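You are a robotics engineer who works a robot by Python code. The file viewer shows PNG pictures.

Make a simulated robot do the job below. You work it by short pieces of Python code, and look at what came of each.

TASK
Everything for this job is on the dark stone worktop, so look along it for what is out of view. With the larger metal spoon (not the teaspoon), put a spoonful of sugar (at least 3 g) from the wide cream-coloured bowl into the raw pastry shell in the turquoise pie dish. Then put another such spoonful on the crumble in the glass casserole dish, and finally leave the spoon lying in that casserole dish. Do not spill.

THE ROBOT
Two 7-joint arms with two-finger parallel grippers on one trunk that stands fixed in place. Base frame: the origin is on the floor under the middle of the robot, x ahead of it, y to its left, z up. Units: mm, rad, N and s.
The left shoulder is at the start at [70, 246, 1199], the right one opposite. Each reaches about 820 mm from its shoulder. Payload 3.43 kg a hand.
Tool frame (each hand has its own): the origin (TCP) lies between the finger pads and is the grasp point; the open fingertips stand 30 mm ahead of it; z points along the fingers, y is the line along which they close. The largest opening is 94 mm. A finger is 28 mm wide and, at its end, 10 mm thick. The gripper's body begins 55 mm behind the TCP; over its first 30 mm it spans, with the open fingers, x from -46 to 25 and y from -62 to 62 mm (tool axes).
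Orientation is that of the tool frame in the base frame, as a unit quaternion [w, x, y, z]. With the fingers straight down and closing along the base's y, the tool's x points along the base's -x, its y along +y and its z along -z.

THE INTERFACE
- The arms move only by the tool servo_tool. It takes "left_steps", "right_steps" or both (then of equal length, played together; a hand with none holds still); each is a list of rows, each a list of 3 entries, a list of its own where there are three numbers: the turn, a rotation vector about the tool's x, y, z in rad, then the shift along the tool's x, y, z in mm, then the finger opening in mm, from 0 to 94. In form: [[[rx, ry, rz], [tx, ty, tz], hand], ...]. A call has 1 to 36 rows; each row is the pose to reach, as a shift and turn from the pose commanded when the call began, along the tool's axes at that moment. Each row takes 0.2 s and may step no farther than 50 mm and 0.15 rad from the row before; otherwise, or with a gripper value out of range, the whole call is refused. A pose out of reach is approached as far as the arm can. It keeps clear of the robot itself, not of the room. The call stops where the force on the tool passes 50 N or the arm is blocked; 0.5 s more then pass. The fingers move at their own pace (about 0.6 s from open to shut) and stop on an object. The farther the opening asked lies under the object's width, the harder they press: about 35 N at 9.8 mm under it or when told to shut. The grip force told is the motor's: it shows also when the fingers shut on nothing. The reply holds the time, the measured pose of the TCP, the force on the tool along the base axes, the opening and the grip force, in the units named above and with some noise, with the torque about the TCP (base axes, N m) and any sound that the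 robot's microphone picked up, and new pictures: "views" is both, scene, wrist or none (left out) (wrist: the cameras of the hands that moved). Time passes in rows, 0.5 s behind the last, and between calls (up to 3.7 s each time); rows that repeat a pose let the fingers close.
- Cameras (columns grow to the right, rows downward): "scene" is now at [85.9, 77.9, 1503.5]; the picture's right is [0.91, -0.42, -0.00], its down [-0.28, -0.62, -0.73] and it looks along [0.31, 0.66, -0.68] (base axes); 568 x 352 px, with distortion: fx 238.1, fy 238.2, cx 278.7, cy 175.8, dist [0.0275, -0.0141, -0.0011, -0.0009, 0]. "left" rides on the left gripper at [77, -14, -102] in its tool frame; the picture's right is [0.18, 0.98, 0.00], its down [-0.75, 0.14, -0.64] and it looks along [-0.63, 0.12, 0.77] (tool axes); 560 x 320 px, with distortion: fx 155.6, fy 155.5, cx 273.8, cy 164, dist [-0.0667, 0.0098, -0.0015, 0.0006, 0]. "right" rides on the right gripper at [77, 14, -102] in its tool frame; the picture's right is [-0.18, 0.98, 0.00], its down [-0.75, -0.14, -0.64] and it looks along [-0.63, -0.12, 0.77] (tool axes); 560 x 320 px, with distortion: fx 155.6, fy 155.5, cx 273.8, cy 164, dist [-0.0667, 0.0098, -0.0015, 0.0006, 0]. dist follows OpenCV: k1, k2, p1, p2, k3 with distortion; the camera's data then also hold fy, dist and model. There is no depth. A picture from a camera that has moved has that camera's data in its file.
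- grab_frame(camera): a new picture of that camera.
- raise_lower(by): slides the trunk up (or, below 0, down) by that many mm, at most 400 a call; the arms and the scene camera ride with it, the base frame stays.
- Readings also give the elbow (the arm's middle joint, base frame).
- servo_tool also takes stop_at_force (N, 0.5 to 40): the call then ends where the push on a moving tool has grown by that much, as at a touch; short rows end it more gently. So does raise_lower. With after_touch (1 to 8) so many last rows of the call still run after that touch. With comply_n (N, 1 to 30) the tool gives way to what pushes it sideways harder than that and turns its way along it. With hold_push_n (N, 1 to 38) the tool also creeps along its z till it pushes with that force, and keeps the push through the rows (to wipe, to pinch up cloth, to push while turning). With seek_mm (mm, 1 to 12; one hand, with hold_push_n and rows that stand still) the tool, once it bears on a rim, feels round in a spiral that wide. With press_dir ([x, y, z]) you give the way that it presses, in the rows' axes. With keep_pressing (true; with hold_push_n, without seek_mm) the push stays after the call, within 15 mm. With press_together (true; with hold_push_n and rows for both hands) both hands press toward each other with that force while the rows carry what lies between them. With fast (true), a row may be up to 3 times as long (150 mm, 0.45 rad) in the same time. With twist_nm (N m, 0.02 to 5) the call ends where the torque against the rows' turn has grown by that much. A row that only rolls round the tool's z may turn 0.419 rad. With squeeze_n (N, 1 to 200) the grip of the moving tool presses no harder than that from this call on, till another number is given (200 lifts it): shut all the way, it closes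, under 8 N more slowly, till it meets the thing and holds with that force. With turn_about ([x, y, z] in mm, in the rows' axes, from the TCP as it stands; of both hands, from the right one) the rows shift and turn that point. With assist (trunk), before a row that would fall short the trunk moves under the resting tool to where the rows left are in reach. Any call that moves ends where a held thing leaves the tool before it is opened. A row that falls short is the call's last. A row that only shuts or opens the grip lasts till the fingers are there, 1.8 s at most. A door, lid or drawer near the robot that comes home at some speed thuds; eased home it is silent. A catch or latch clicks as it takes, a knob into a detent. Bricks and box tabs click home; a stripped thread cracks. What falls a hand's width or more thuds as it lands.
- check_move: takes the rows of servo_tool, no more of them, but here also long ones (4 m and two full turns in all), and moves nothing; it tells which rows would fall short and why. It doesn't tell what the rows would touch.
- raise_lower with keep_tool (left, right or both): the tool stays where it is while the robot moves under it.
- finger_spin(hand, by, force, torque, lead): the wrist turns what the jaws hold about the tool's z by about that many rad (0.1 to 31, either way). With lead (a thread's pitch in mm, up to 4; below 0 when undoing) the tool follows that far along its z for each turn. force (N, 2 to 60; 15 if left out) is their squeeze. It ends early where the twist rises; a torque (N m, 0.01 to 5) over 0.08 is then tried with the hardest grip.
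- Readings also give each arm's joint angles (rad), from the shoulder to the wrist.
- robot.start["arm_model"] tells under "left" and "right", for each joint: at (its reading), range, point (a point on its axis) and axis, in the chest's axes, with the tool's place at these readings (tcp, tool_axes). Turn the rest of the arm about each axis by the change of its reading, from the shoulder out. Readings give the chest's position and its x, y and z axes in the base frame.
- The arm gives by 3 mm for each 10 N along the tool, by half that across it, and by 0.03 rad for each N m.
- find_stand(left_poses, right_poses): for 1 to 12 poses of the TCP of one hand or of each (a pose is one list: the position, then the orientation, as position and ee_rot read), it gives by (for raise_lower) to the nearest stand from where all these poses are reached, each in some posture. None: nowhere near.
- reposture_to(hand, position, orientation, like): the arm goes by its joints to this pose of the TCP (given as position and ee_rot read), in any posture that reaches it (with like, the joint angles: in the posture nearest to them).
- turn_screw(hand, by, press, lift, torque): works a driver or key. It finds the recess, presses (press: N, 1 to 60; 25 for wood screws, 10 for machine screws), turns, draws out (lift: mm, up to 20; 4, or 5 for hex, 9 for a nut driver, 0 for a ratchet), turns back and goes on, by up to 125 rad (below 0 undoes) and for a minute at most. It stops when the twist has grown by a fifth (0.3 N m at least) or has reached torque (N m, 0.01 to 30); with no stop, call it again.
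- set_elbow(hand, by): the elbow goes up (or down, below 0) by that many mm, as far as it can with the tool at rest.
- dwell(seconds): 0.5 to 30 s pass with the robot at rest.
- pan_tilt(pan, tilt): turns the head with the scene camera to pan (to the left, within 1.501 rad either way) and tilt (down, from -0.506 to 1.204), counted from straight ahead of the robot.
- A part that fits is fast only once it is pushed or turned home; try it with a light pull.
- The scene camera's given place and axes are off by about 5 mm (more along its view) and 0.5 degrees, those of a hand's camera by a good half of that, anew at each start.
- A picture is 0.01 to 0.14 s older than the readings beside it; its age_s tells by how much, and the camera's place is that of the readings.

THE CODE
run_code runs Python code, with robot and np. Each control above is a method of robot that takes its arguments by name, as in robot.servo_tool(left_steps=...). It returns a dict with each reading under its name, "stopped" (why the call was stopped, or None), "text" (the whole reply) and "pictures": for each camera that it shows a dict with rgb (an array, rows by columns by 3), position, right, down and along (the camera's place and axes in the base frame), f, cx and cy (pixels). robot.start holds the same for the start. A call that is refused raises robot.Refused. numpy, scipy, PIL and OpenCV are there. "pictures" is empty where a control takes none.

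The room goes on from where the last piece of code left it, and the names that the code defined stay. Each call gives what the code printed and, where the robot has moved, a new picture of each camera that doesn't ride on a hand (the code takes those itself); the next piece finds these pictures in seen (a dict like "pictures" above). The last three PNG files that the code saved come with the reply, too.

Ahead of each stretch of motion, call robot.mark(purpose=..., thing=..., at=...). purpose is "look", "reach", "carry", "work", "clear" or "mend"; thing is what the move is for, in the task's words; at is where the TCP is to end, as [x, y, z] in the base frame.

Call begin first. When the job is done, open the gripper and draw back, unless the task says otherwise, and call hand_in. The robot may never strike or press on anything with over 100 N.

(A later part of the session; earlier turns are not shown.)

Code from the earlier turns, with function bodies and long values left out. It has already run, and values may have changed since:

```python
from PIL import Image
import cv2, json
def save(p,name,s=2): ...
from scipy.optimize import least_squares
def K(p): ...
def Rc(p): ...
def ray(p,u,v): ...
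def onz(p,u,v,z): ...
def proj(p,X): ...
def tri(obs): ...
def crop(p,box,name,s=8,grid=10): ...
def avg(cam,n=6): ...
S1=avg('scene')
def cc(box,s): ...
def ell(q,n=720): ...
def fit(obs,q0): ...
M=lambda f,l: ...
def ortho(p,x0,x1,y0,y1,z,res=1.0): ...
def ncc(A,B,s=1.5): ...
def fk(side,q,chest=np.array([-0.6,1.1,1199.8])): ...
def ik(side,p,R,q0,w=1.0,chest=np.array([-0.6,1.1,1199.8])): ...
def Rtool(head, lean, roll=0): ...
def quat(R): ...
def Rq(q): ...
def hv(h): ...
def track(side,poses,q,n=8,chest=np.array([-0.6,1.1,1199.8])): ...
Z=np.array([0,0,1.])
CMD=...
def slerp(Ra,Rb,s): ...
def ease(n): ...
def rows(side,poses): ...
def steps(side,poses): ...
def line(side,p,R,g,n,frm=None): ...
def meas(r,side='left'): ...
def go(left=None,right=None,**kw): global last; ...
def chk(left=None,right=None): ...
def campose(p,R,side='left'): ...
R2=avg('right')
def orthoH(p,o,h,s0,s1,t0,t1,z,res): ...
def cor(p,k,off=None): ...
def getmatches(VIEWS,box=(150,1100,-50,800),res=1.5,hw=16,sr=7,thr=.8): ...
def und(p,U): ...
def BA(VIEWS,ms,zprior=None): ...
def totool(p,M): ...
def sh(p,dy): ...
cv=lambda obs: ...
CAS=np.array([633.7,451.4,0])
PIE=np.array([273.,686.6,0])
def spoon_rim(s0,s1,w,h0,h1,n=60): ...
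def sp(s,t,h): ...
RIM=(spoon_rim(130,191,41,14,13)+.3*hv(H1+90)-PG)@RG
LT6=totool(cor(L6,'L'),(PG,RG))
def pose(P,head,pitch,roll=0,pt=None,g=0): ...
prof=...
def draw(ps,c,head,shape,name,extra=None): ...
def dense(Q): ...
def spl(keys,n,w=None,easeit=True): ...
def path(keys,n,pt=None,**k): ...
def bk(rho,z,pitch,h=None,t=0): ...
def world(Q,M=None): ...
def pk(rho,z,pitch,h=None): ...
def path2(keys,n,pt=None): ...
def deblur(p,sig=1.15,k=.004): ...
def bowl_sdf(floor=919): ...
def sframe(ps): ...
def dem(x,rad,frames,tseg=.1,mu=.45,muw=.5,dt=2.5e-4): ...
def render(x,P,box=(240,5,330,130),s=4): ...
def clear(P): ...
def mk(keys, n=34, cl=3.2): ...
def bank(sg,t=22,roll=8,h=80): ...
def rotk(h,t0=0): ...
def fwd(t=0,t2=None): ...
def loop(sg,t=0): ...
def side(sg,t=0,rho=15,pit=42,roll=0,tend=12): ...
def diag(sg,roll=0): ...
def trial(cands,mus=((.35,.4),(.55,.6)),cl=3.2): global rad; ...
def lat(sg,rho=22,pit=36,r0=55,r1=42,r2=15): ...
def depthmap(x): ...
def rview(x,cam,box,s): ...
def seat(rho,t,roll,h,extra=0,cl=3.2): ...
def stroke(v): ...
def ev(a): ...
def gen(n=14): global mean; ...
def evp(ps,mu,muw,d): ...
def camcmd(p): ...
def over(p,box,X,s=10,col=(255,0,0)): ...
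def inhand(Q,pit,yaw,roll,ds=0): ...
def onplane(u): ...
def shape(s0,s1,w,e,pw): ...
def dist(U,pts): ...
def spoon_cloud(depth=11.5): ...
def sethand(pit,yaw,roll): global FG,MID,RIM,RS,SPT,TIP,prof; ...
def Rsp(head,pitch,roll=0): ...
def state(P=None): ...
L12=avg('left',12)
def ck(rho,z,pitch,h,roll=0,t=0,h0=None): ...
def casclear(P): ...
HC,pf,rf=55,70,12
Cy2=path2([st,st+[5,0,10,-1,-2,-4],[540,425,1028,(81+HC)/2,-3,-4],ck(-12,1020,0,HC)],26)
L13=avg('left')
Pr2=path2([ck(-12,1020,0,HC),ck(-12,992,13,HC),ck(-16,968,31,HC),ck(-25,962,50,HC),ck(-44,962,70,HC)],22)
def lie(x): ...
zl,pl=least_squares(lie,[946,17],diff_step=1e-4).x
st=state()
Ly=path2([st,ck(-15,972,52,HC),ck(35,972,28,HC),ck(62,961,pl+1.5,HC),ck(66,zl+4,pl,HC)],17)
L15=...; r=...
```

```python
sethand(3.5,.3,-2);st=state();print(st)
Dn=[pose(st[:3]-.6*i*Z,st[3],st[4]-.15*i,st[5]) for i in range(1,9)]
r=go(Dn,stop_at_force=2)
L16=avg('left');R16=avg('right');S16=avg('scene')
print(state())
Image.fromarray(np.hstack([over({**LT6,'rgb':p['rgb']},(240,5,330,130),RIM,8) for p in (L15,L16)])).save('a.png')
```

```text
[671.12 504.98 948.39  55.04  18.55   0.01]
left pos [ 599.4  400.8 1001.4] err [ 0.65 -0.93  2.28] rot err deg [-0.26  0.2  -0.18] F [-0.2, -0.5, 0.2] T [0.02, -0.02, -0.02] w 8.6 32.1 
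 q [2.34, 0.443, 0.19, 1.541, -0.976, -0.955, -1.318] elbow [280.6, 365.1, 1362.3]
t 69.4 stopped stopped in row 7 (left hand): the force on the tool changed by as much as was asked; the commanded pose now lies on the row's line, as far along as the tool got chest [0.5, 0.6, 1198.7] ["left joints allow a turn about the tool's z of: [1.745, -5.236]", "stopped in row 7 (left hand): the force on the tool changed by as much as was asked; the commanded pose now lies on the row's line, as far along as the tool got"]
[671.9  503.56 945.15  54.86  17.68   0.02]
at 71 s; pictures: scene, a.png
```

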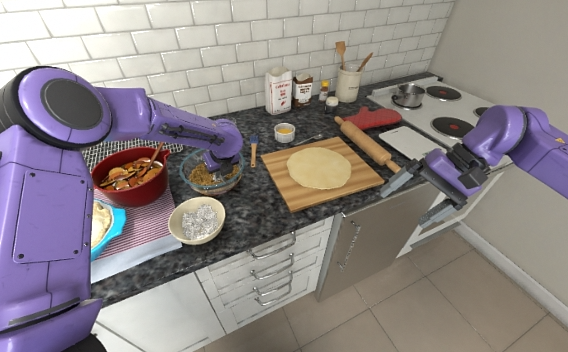

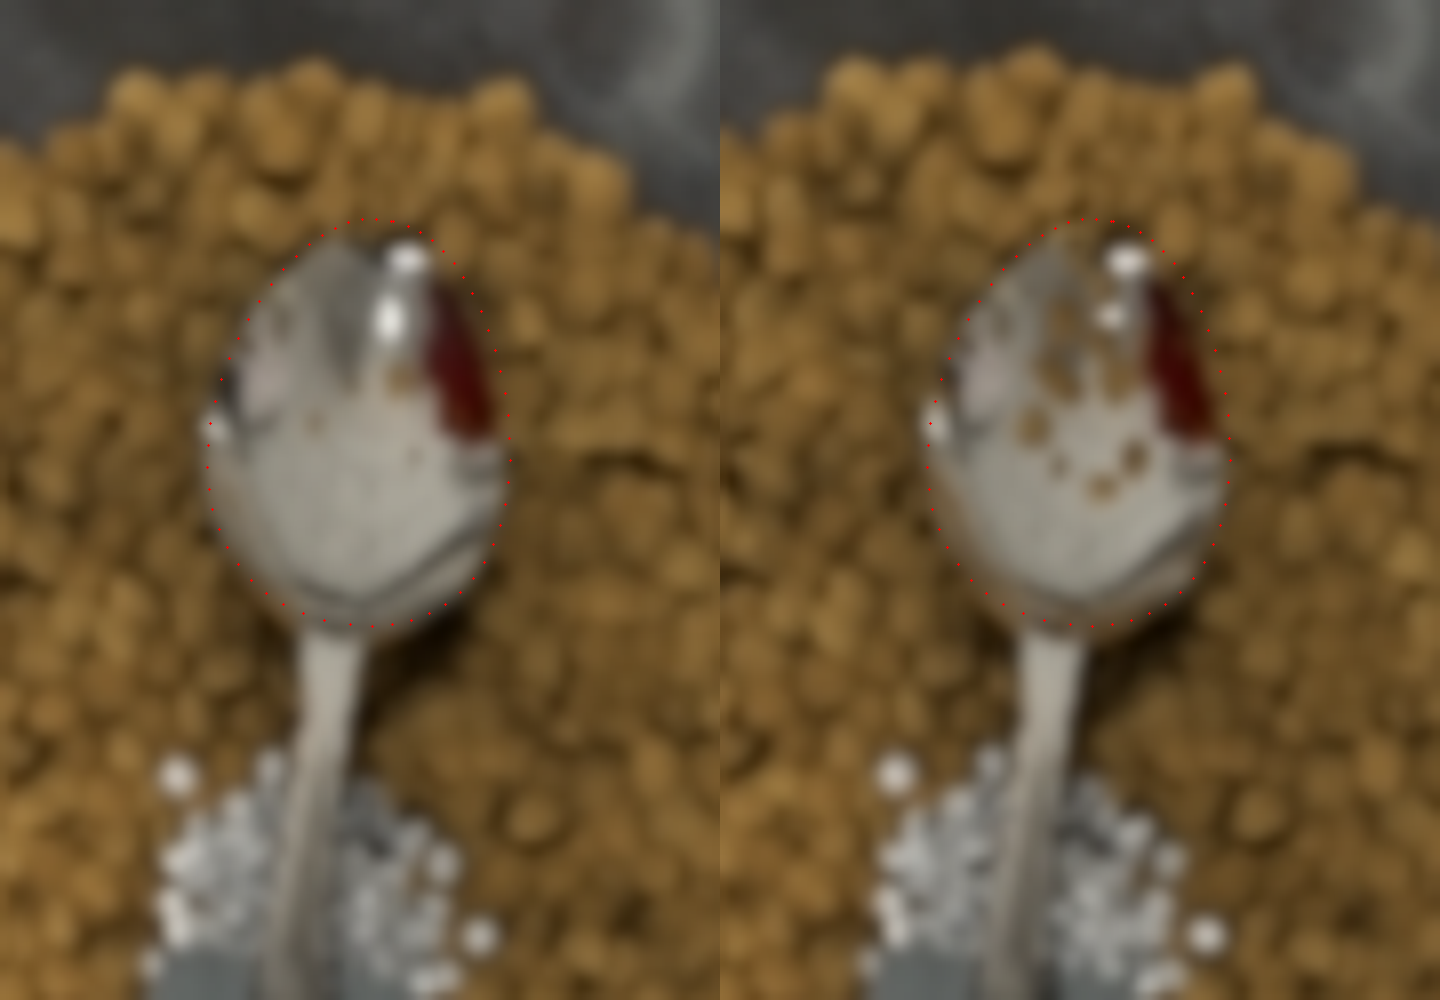

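```python
p0,R0_=CMD['left'];pe=p0-50*hv(HC)+150*Z;Re=Rtool(HC,38)
Op=[(p0,R0_,16),(p0,R0_,30)]+[(p0+(pe-p0)*s,slerp(R0_,Re,s*s),32+48*s) for s in ease(12)]
chk(Op)
robot.mark(purpose='clear',thing='larger metal spoon',at=pe.tolist())
r=go(Op)
L17=avg('left',12);R17=avg('right',12);S17=avg('scene',12)
save(deblur(L17,k=.03),'a.png',3);crop(R17,(340,0,500,140),'b.png',8);crop(S17,(0,100,320,310),'c.png',5)
```

```text
L steps (np.float64(20.461442108845393), 0.030199815529174532) 14
every row is in reach
left pos [ 569.4  359.3 1150.1] err [-1.32 -0.54 -1.3 ] rot err deg [ 0.19 -0.24  0.11] F [-0.1, -0.2, -0.1] T [-0.05, 0.01, -0.01] w 79.9 0.1 
 q [2.738, 0.307, 0.176, 1.759, -0.892, -1.124, -1.176] elbow [205.8, 331.5, 1443.1]
t 78.2 stopped None chest [-1.6, -0.6, 1198.3] ["left joints allow a turn about the tool's z of: [2.094, -2.967]"]
at 78 s; pictures: scene, a.png, b.png, c.png
```

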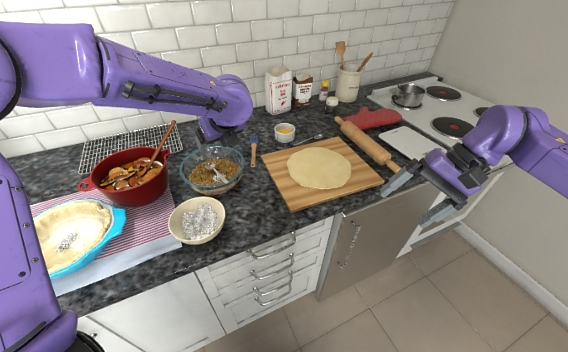

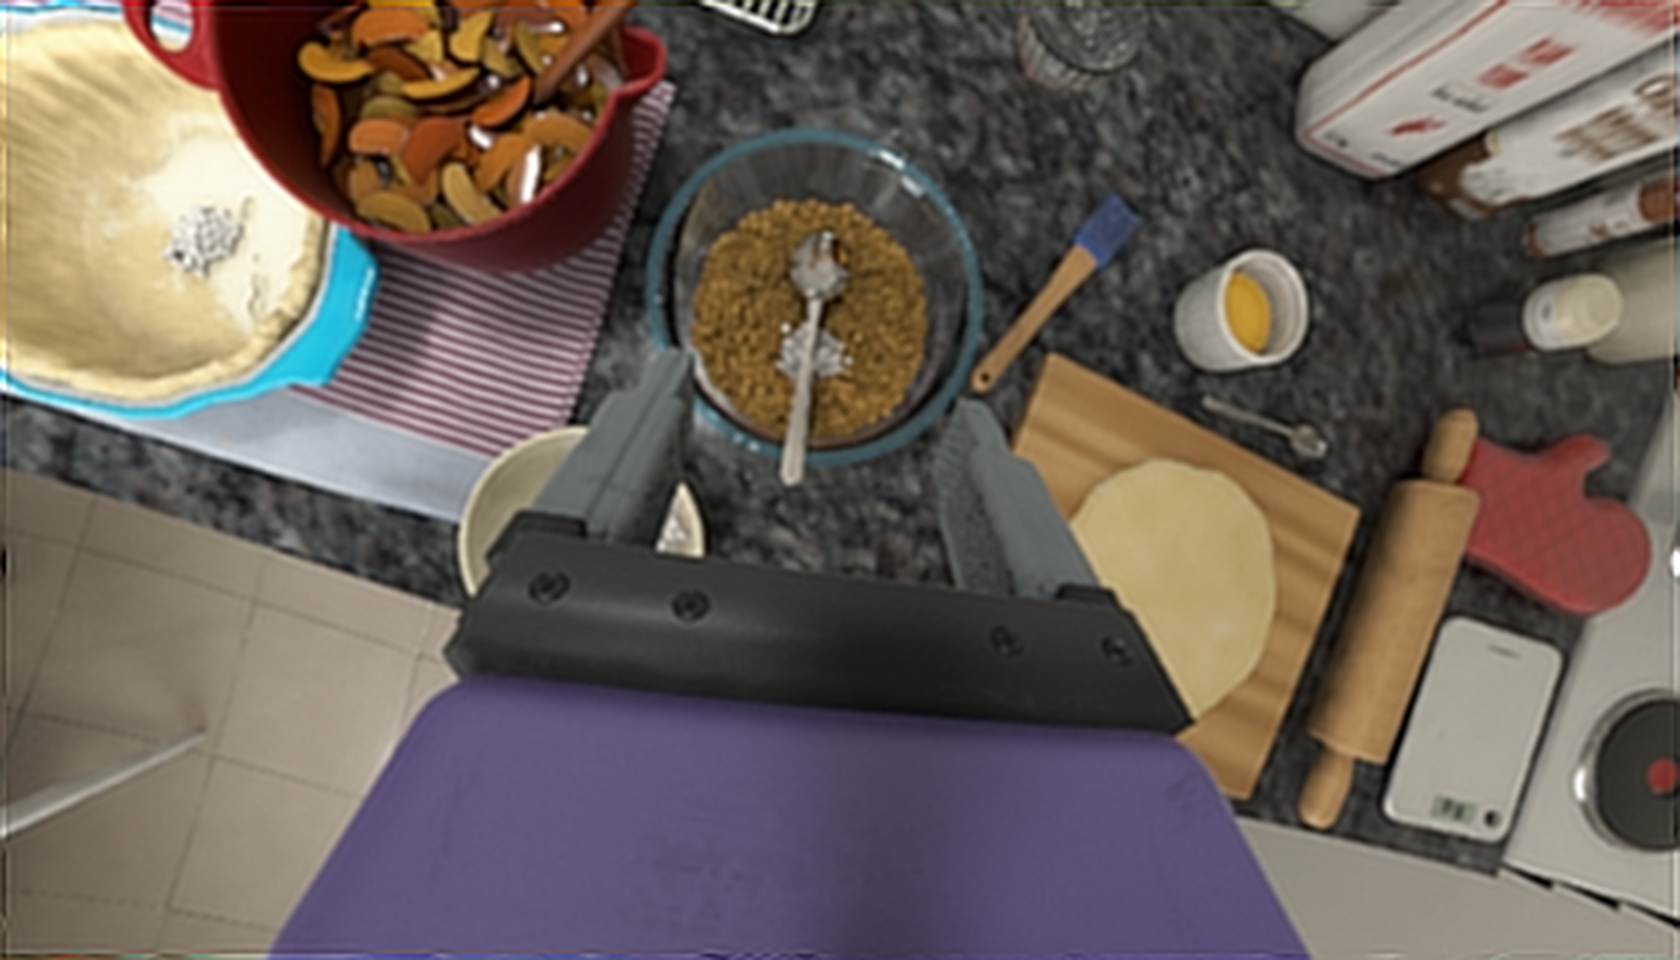

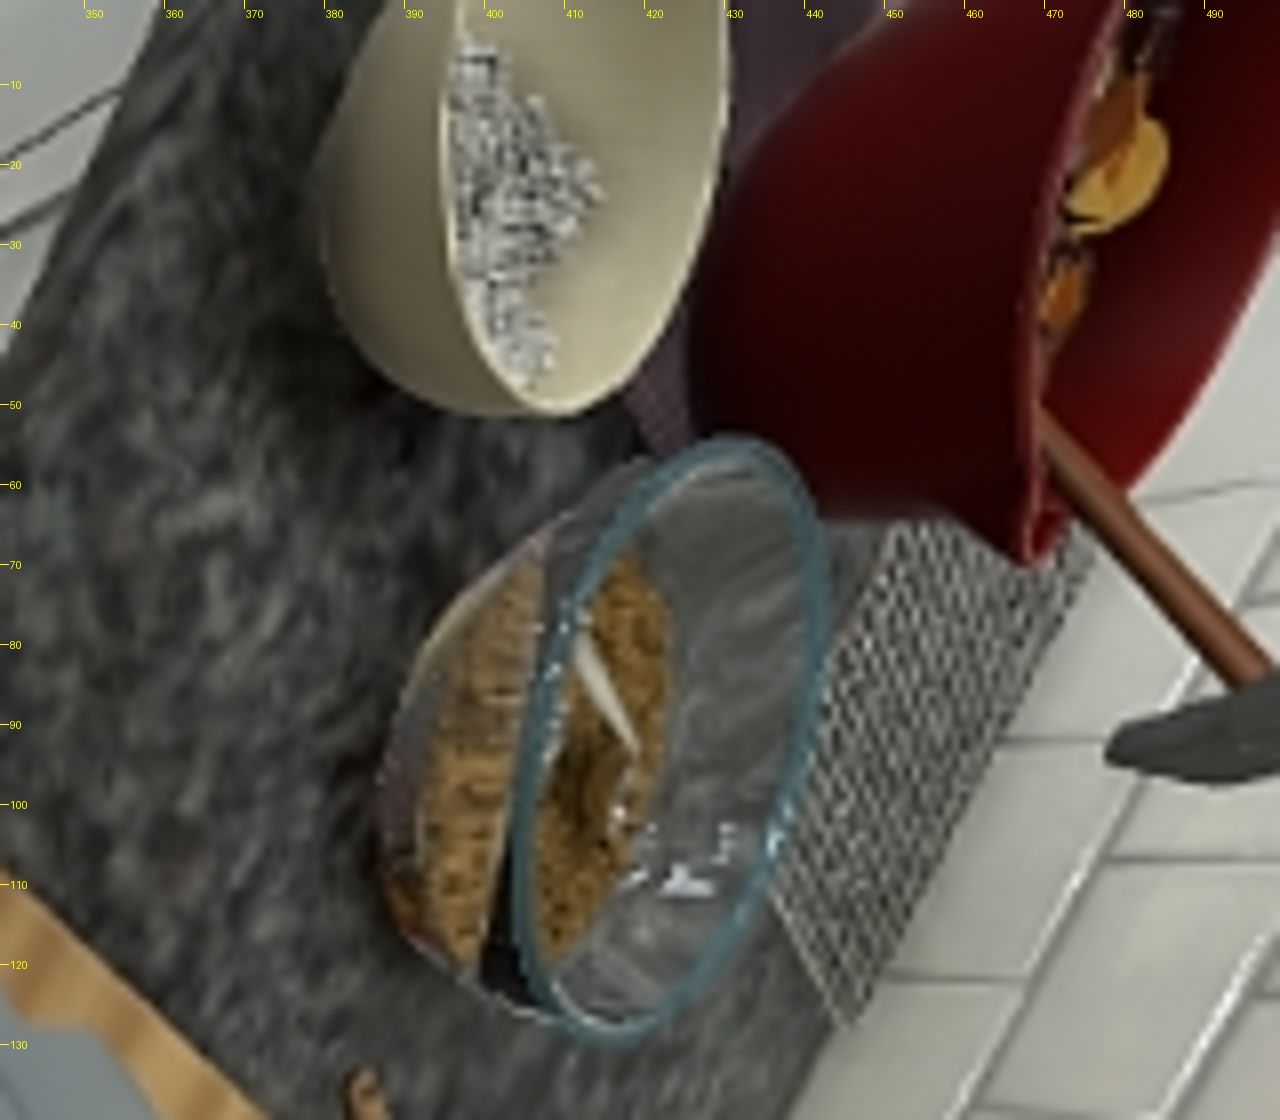

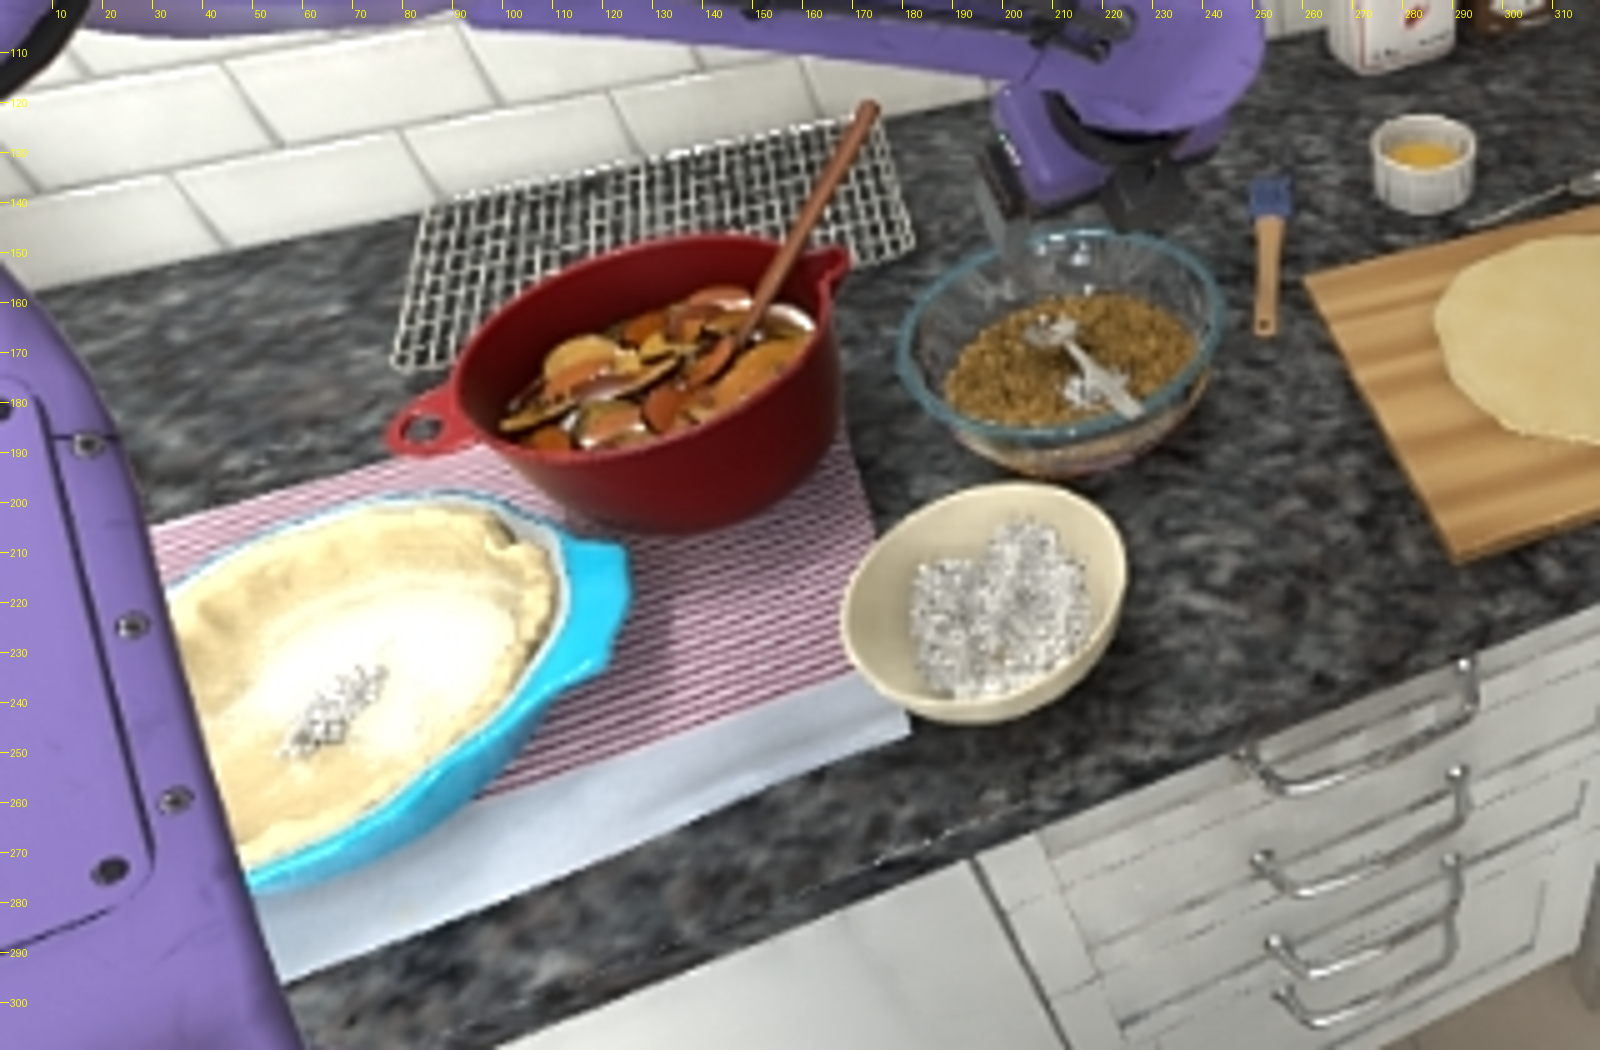

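```python
D17=cor(deblur(avg('left',24),k=.008),'L')
pp=[ortho(D17,PIE[0]-50,PIE[0]+50,PIE[1]-40,PIE[1]+60,928,.2),ortho(cor(S17,'S'),PIE[0]-50,PIE[0]+50,PIE[1]-40,PIE[1]+60,928,.2),ortho(D17,CAS[0]-65,CAS[0]+35,CAS[1]-72,CAS[1]+28,946,.2)]
im=np.hstack(pp).copy()
for s in range(0,1500,50):cv2.line(im,(s,0),(s,12),(255,0,0))
Image.fromarray(im).save('a.png')
def df(a,b,box,s):
    f=lambda p:(lambda g:g-cv2.GaussianBlur(g,(0,0),3))(np.log(np.asarray(p['rgb'],np.float32).mean(2)+20))
    d=np.clip(128+250*(f(b)-f(a)),0,255).astype(np.uint8)[box[1]:box[3],box[0]:box[2]];return cv2.resize(d,None,fx=s,fy=s,interpolation=cv2.INTER_CUBIC)
Image.fromarray(df(S1,S17,(0,100,320,310),5)).save('b.png');Image.fromarray(df(R2,R17,(340,0,500,140),7)).save('c.png')
```

```text
at 78 s; pictures: a.png, b.png, c.png
```

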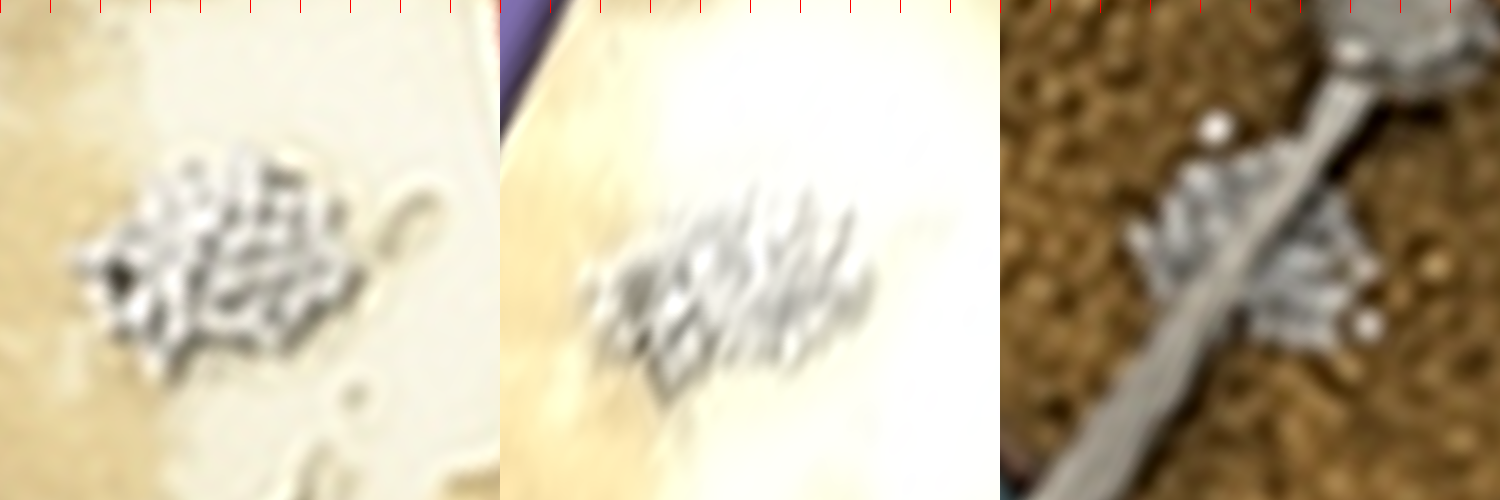

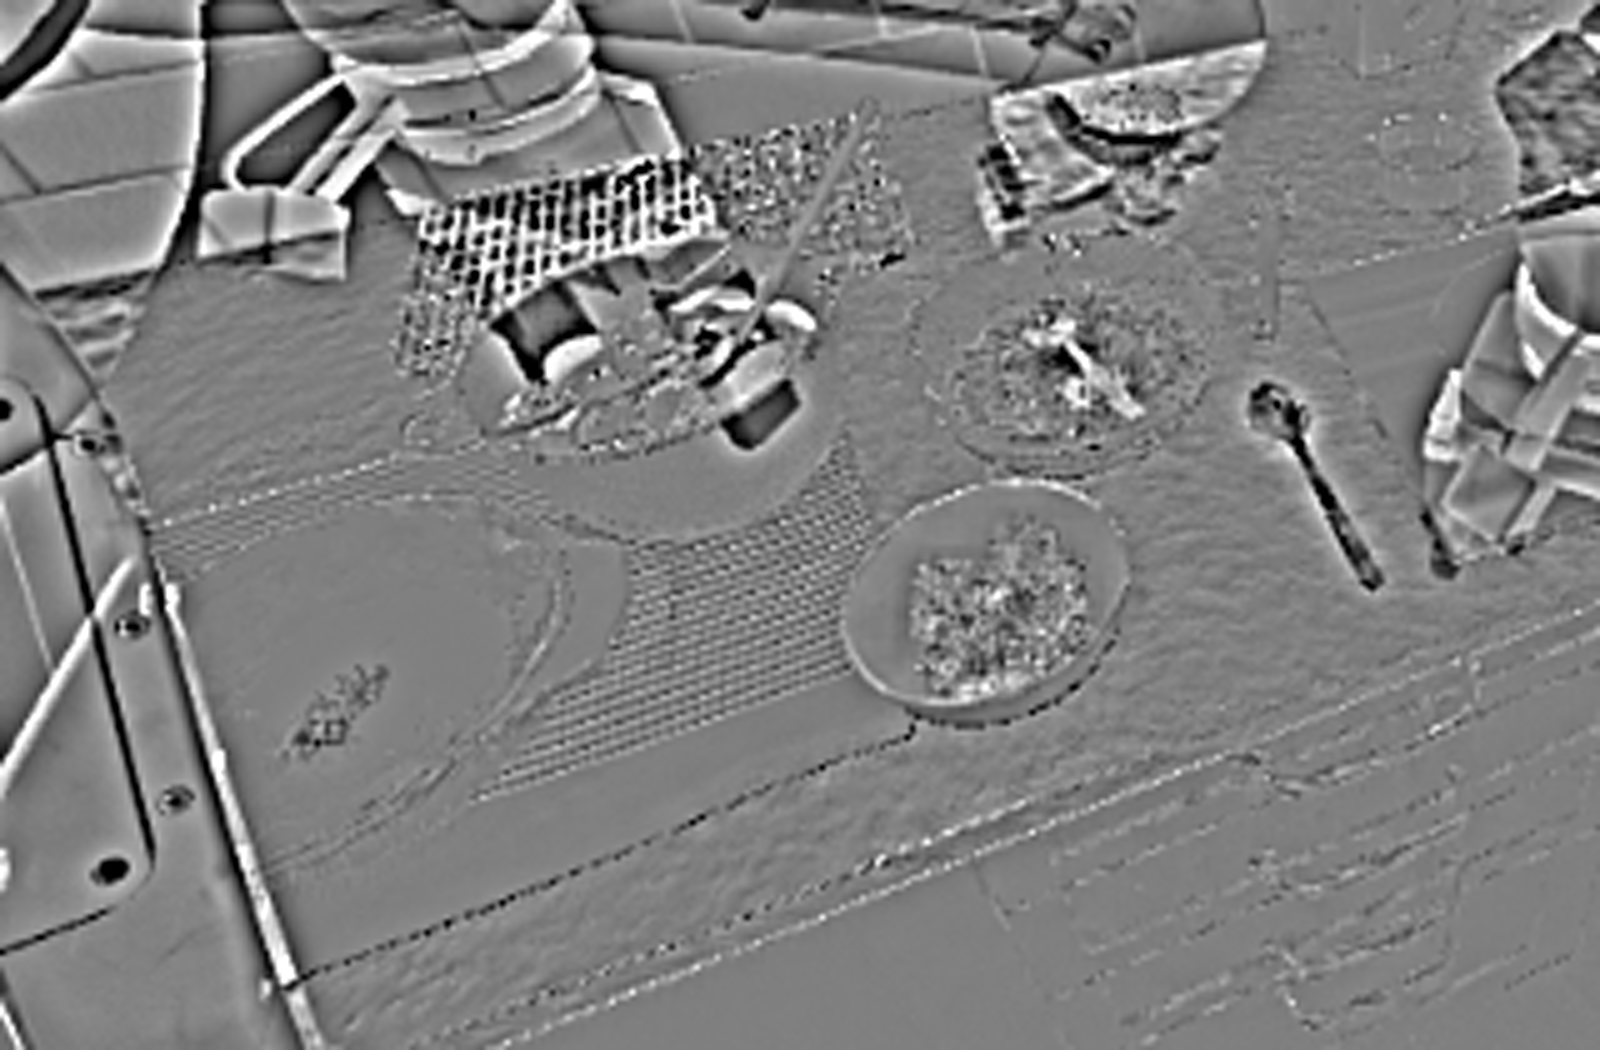

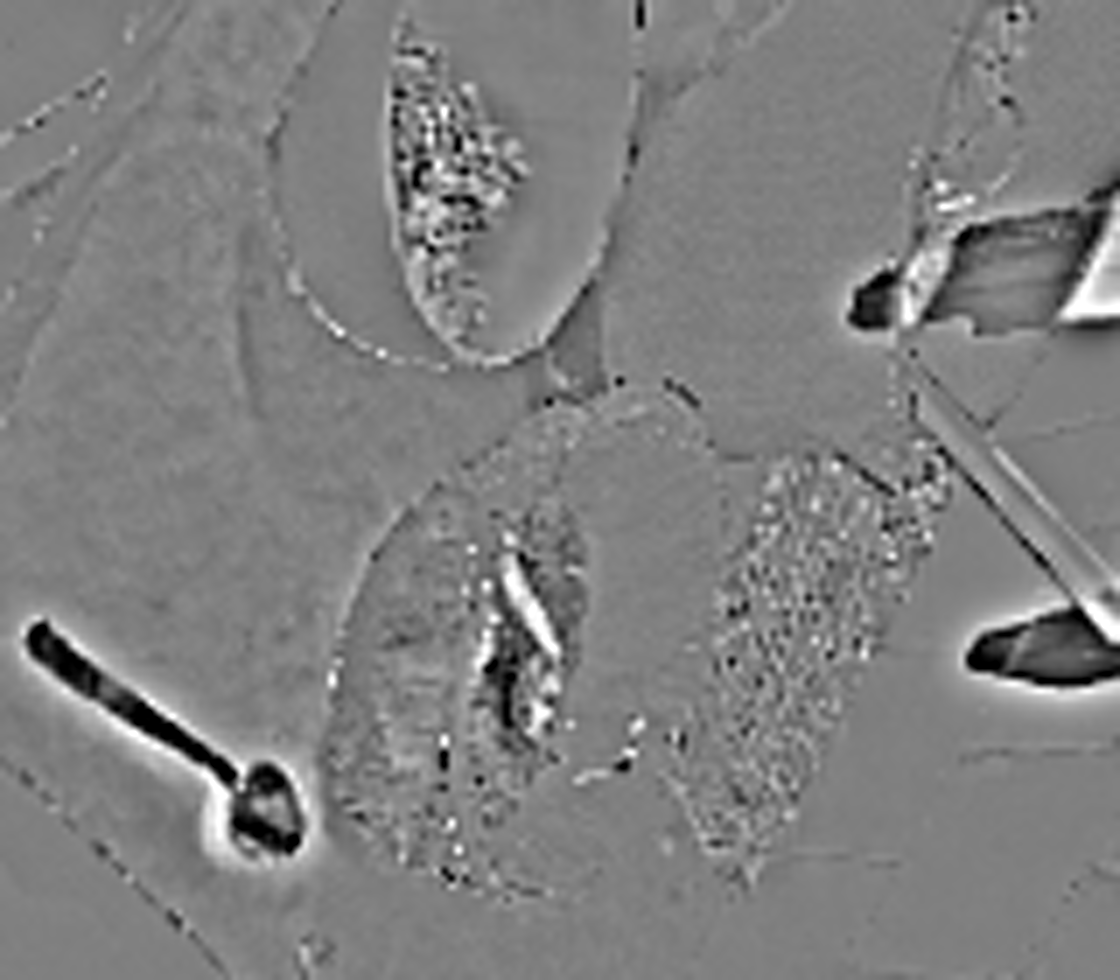

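Request:
hand_in()

```text
Handed in.
```

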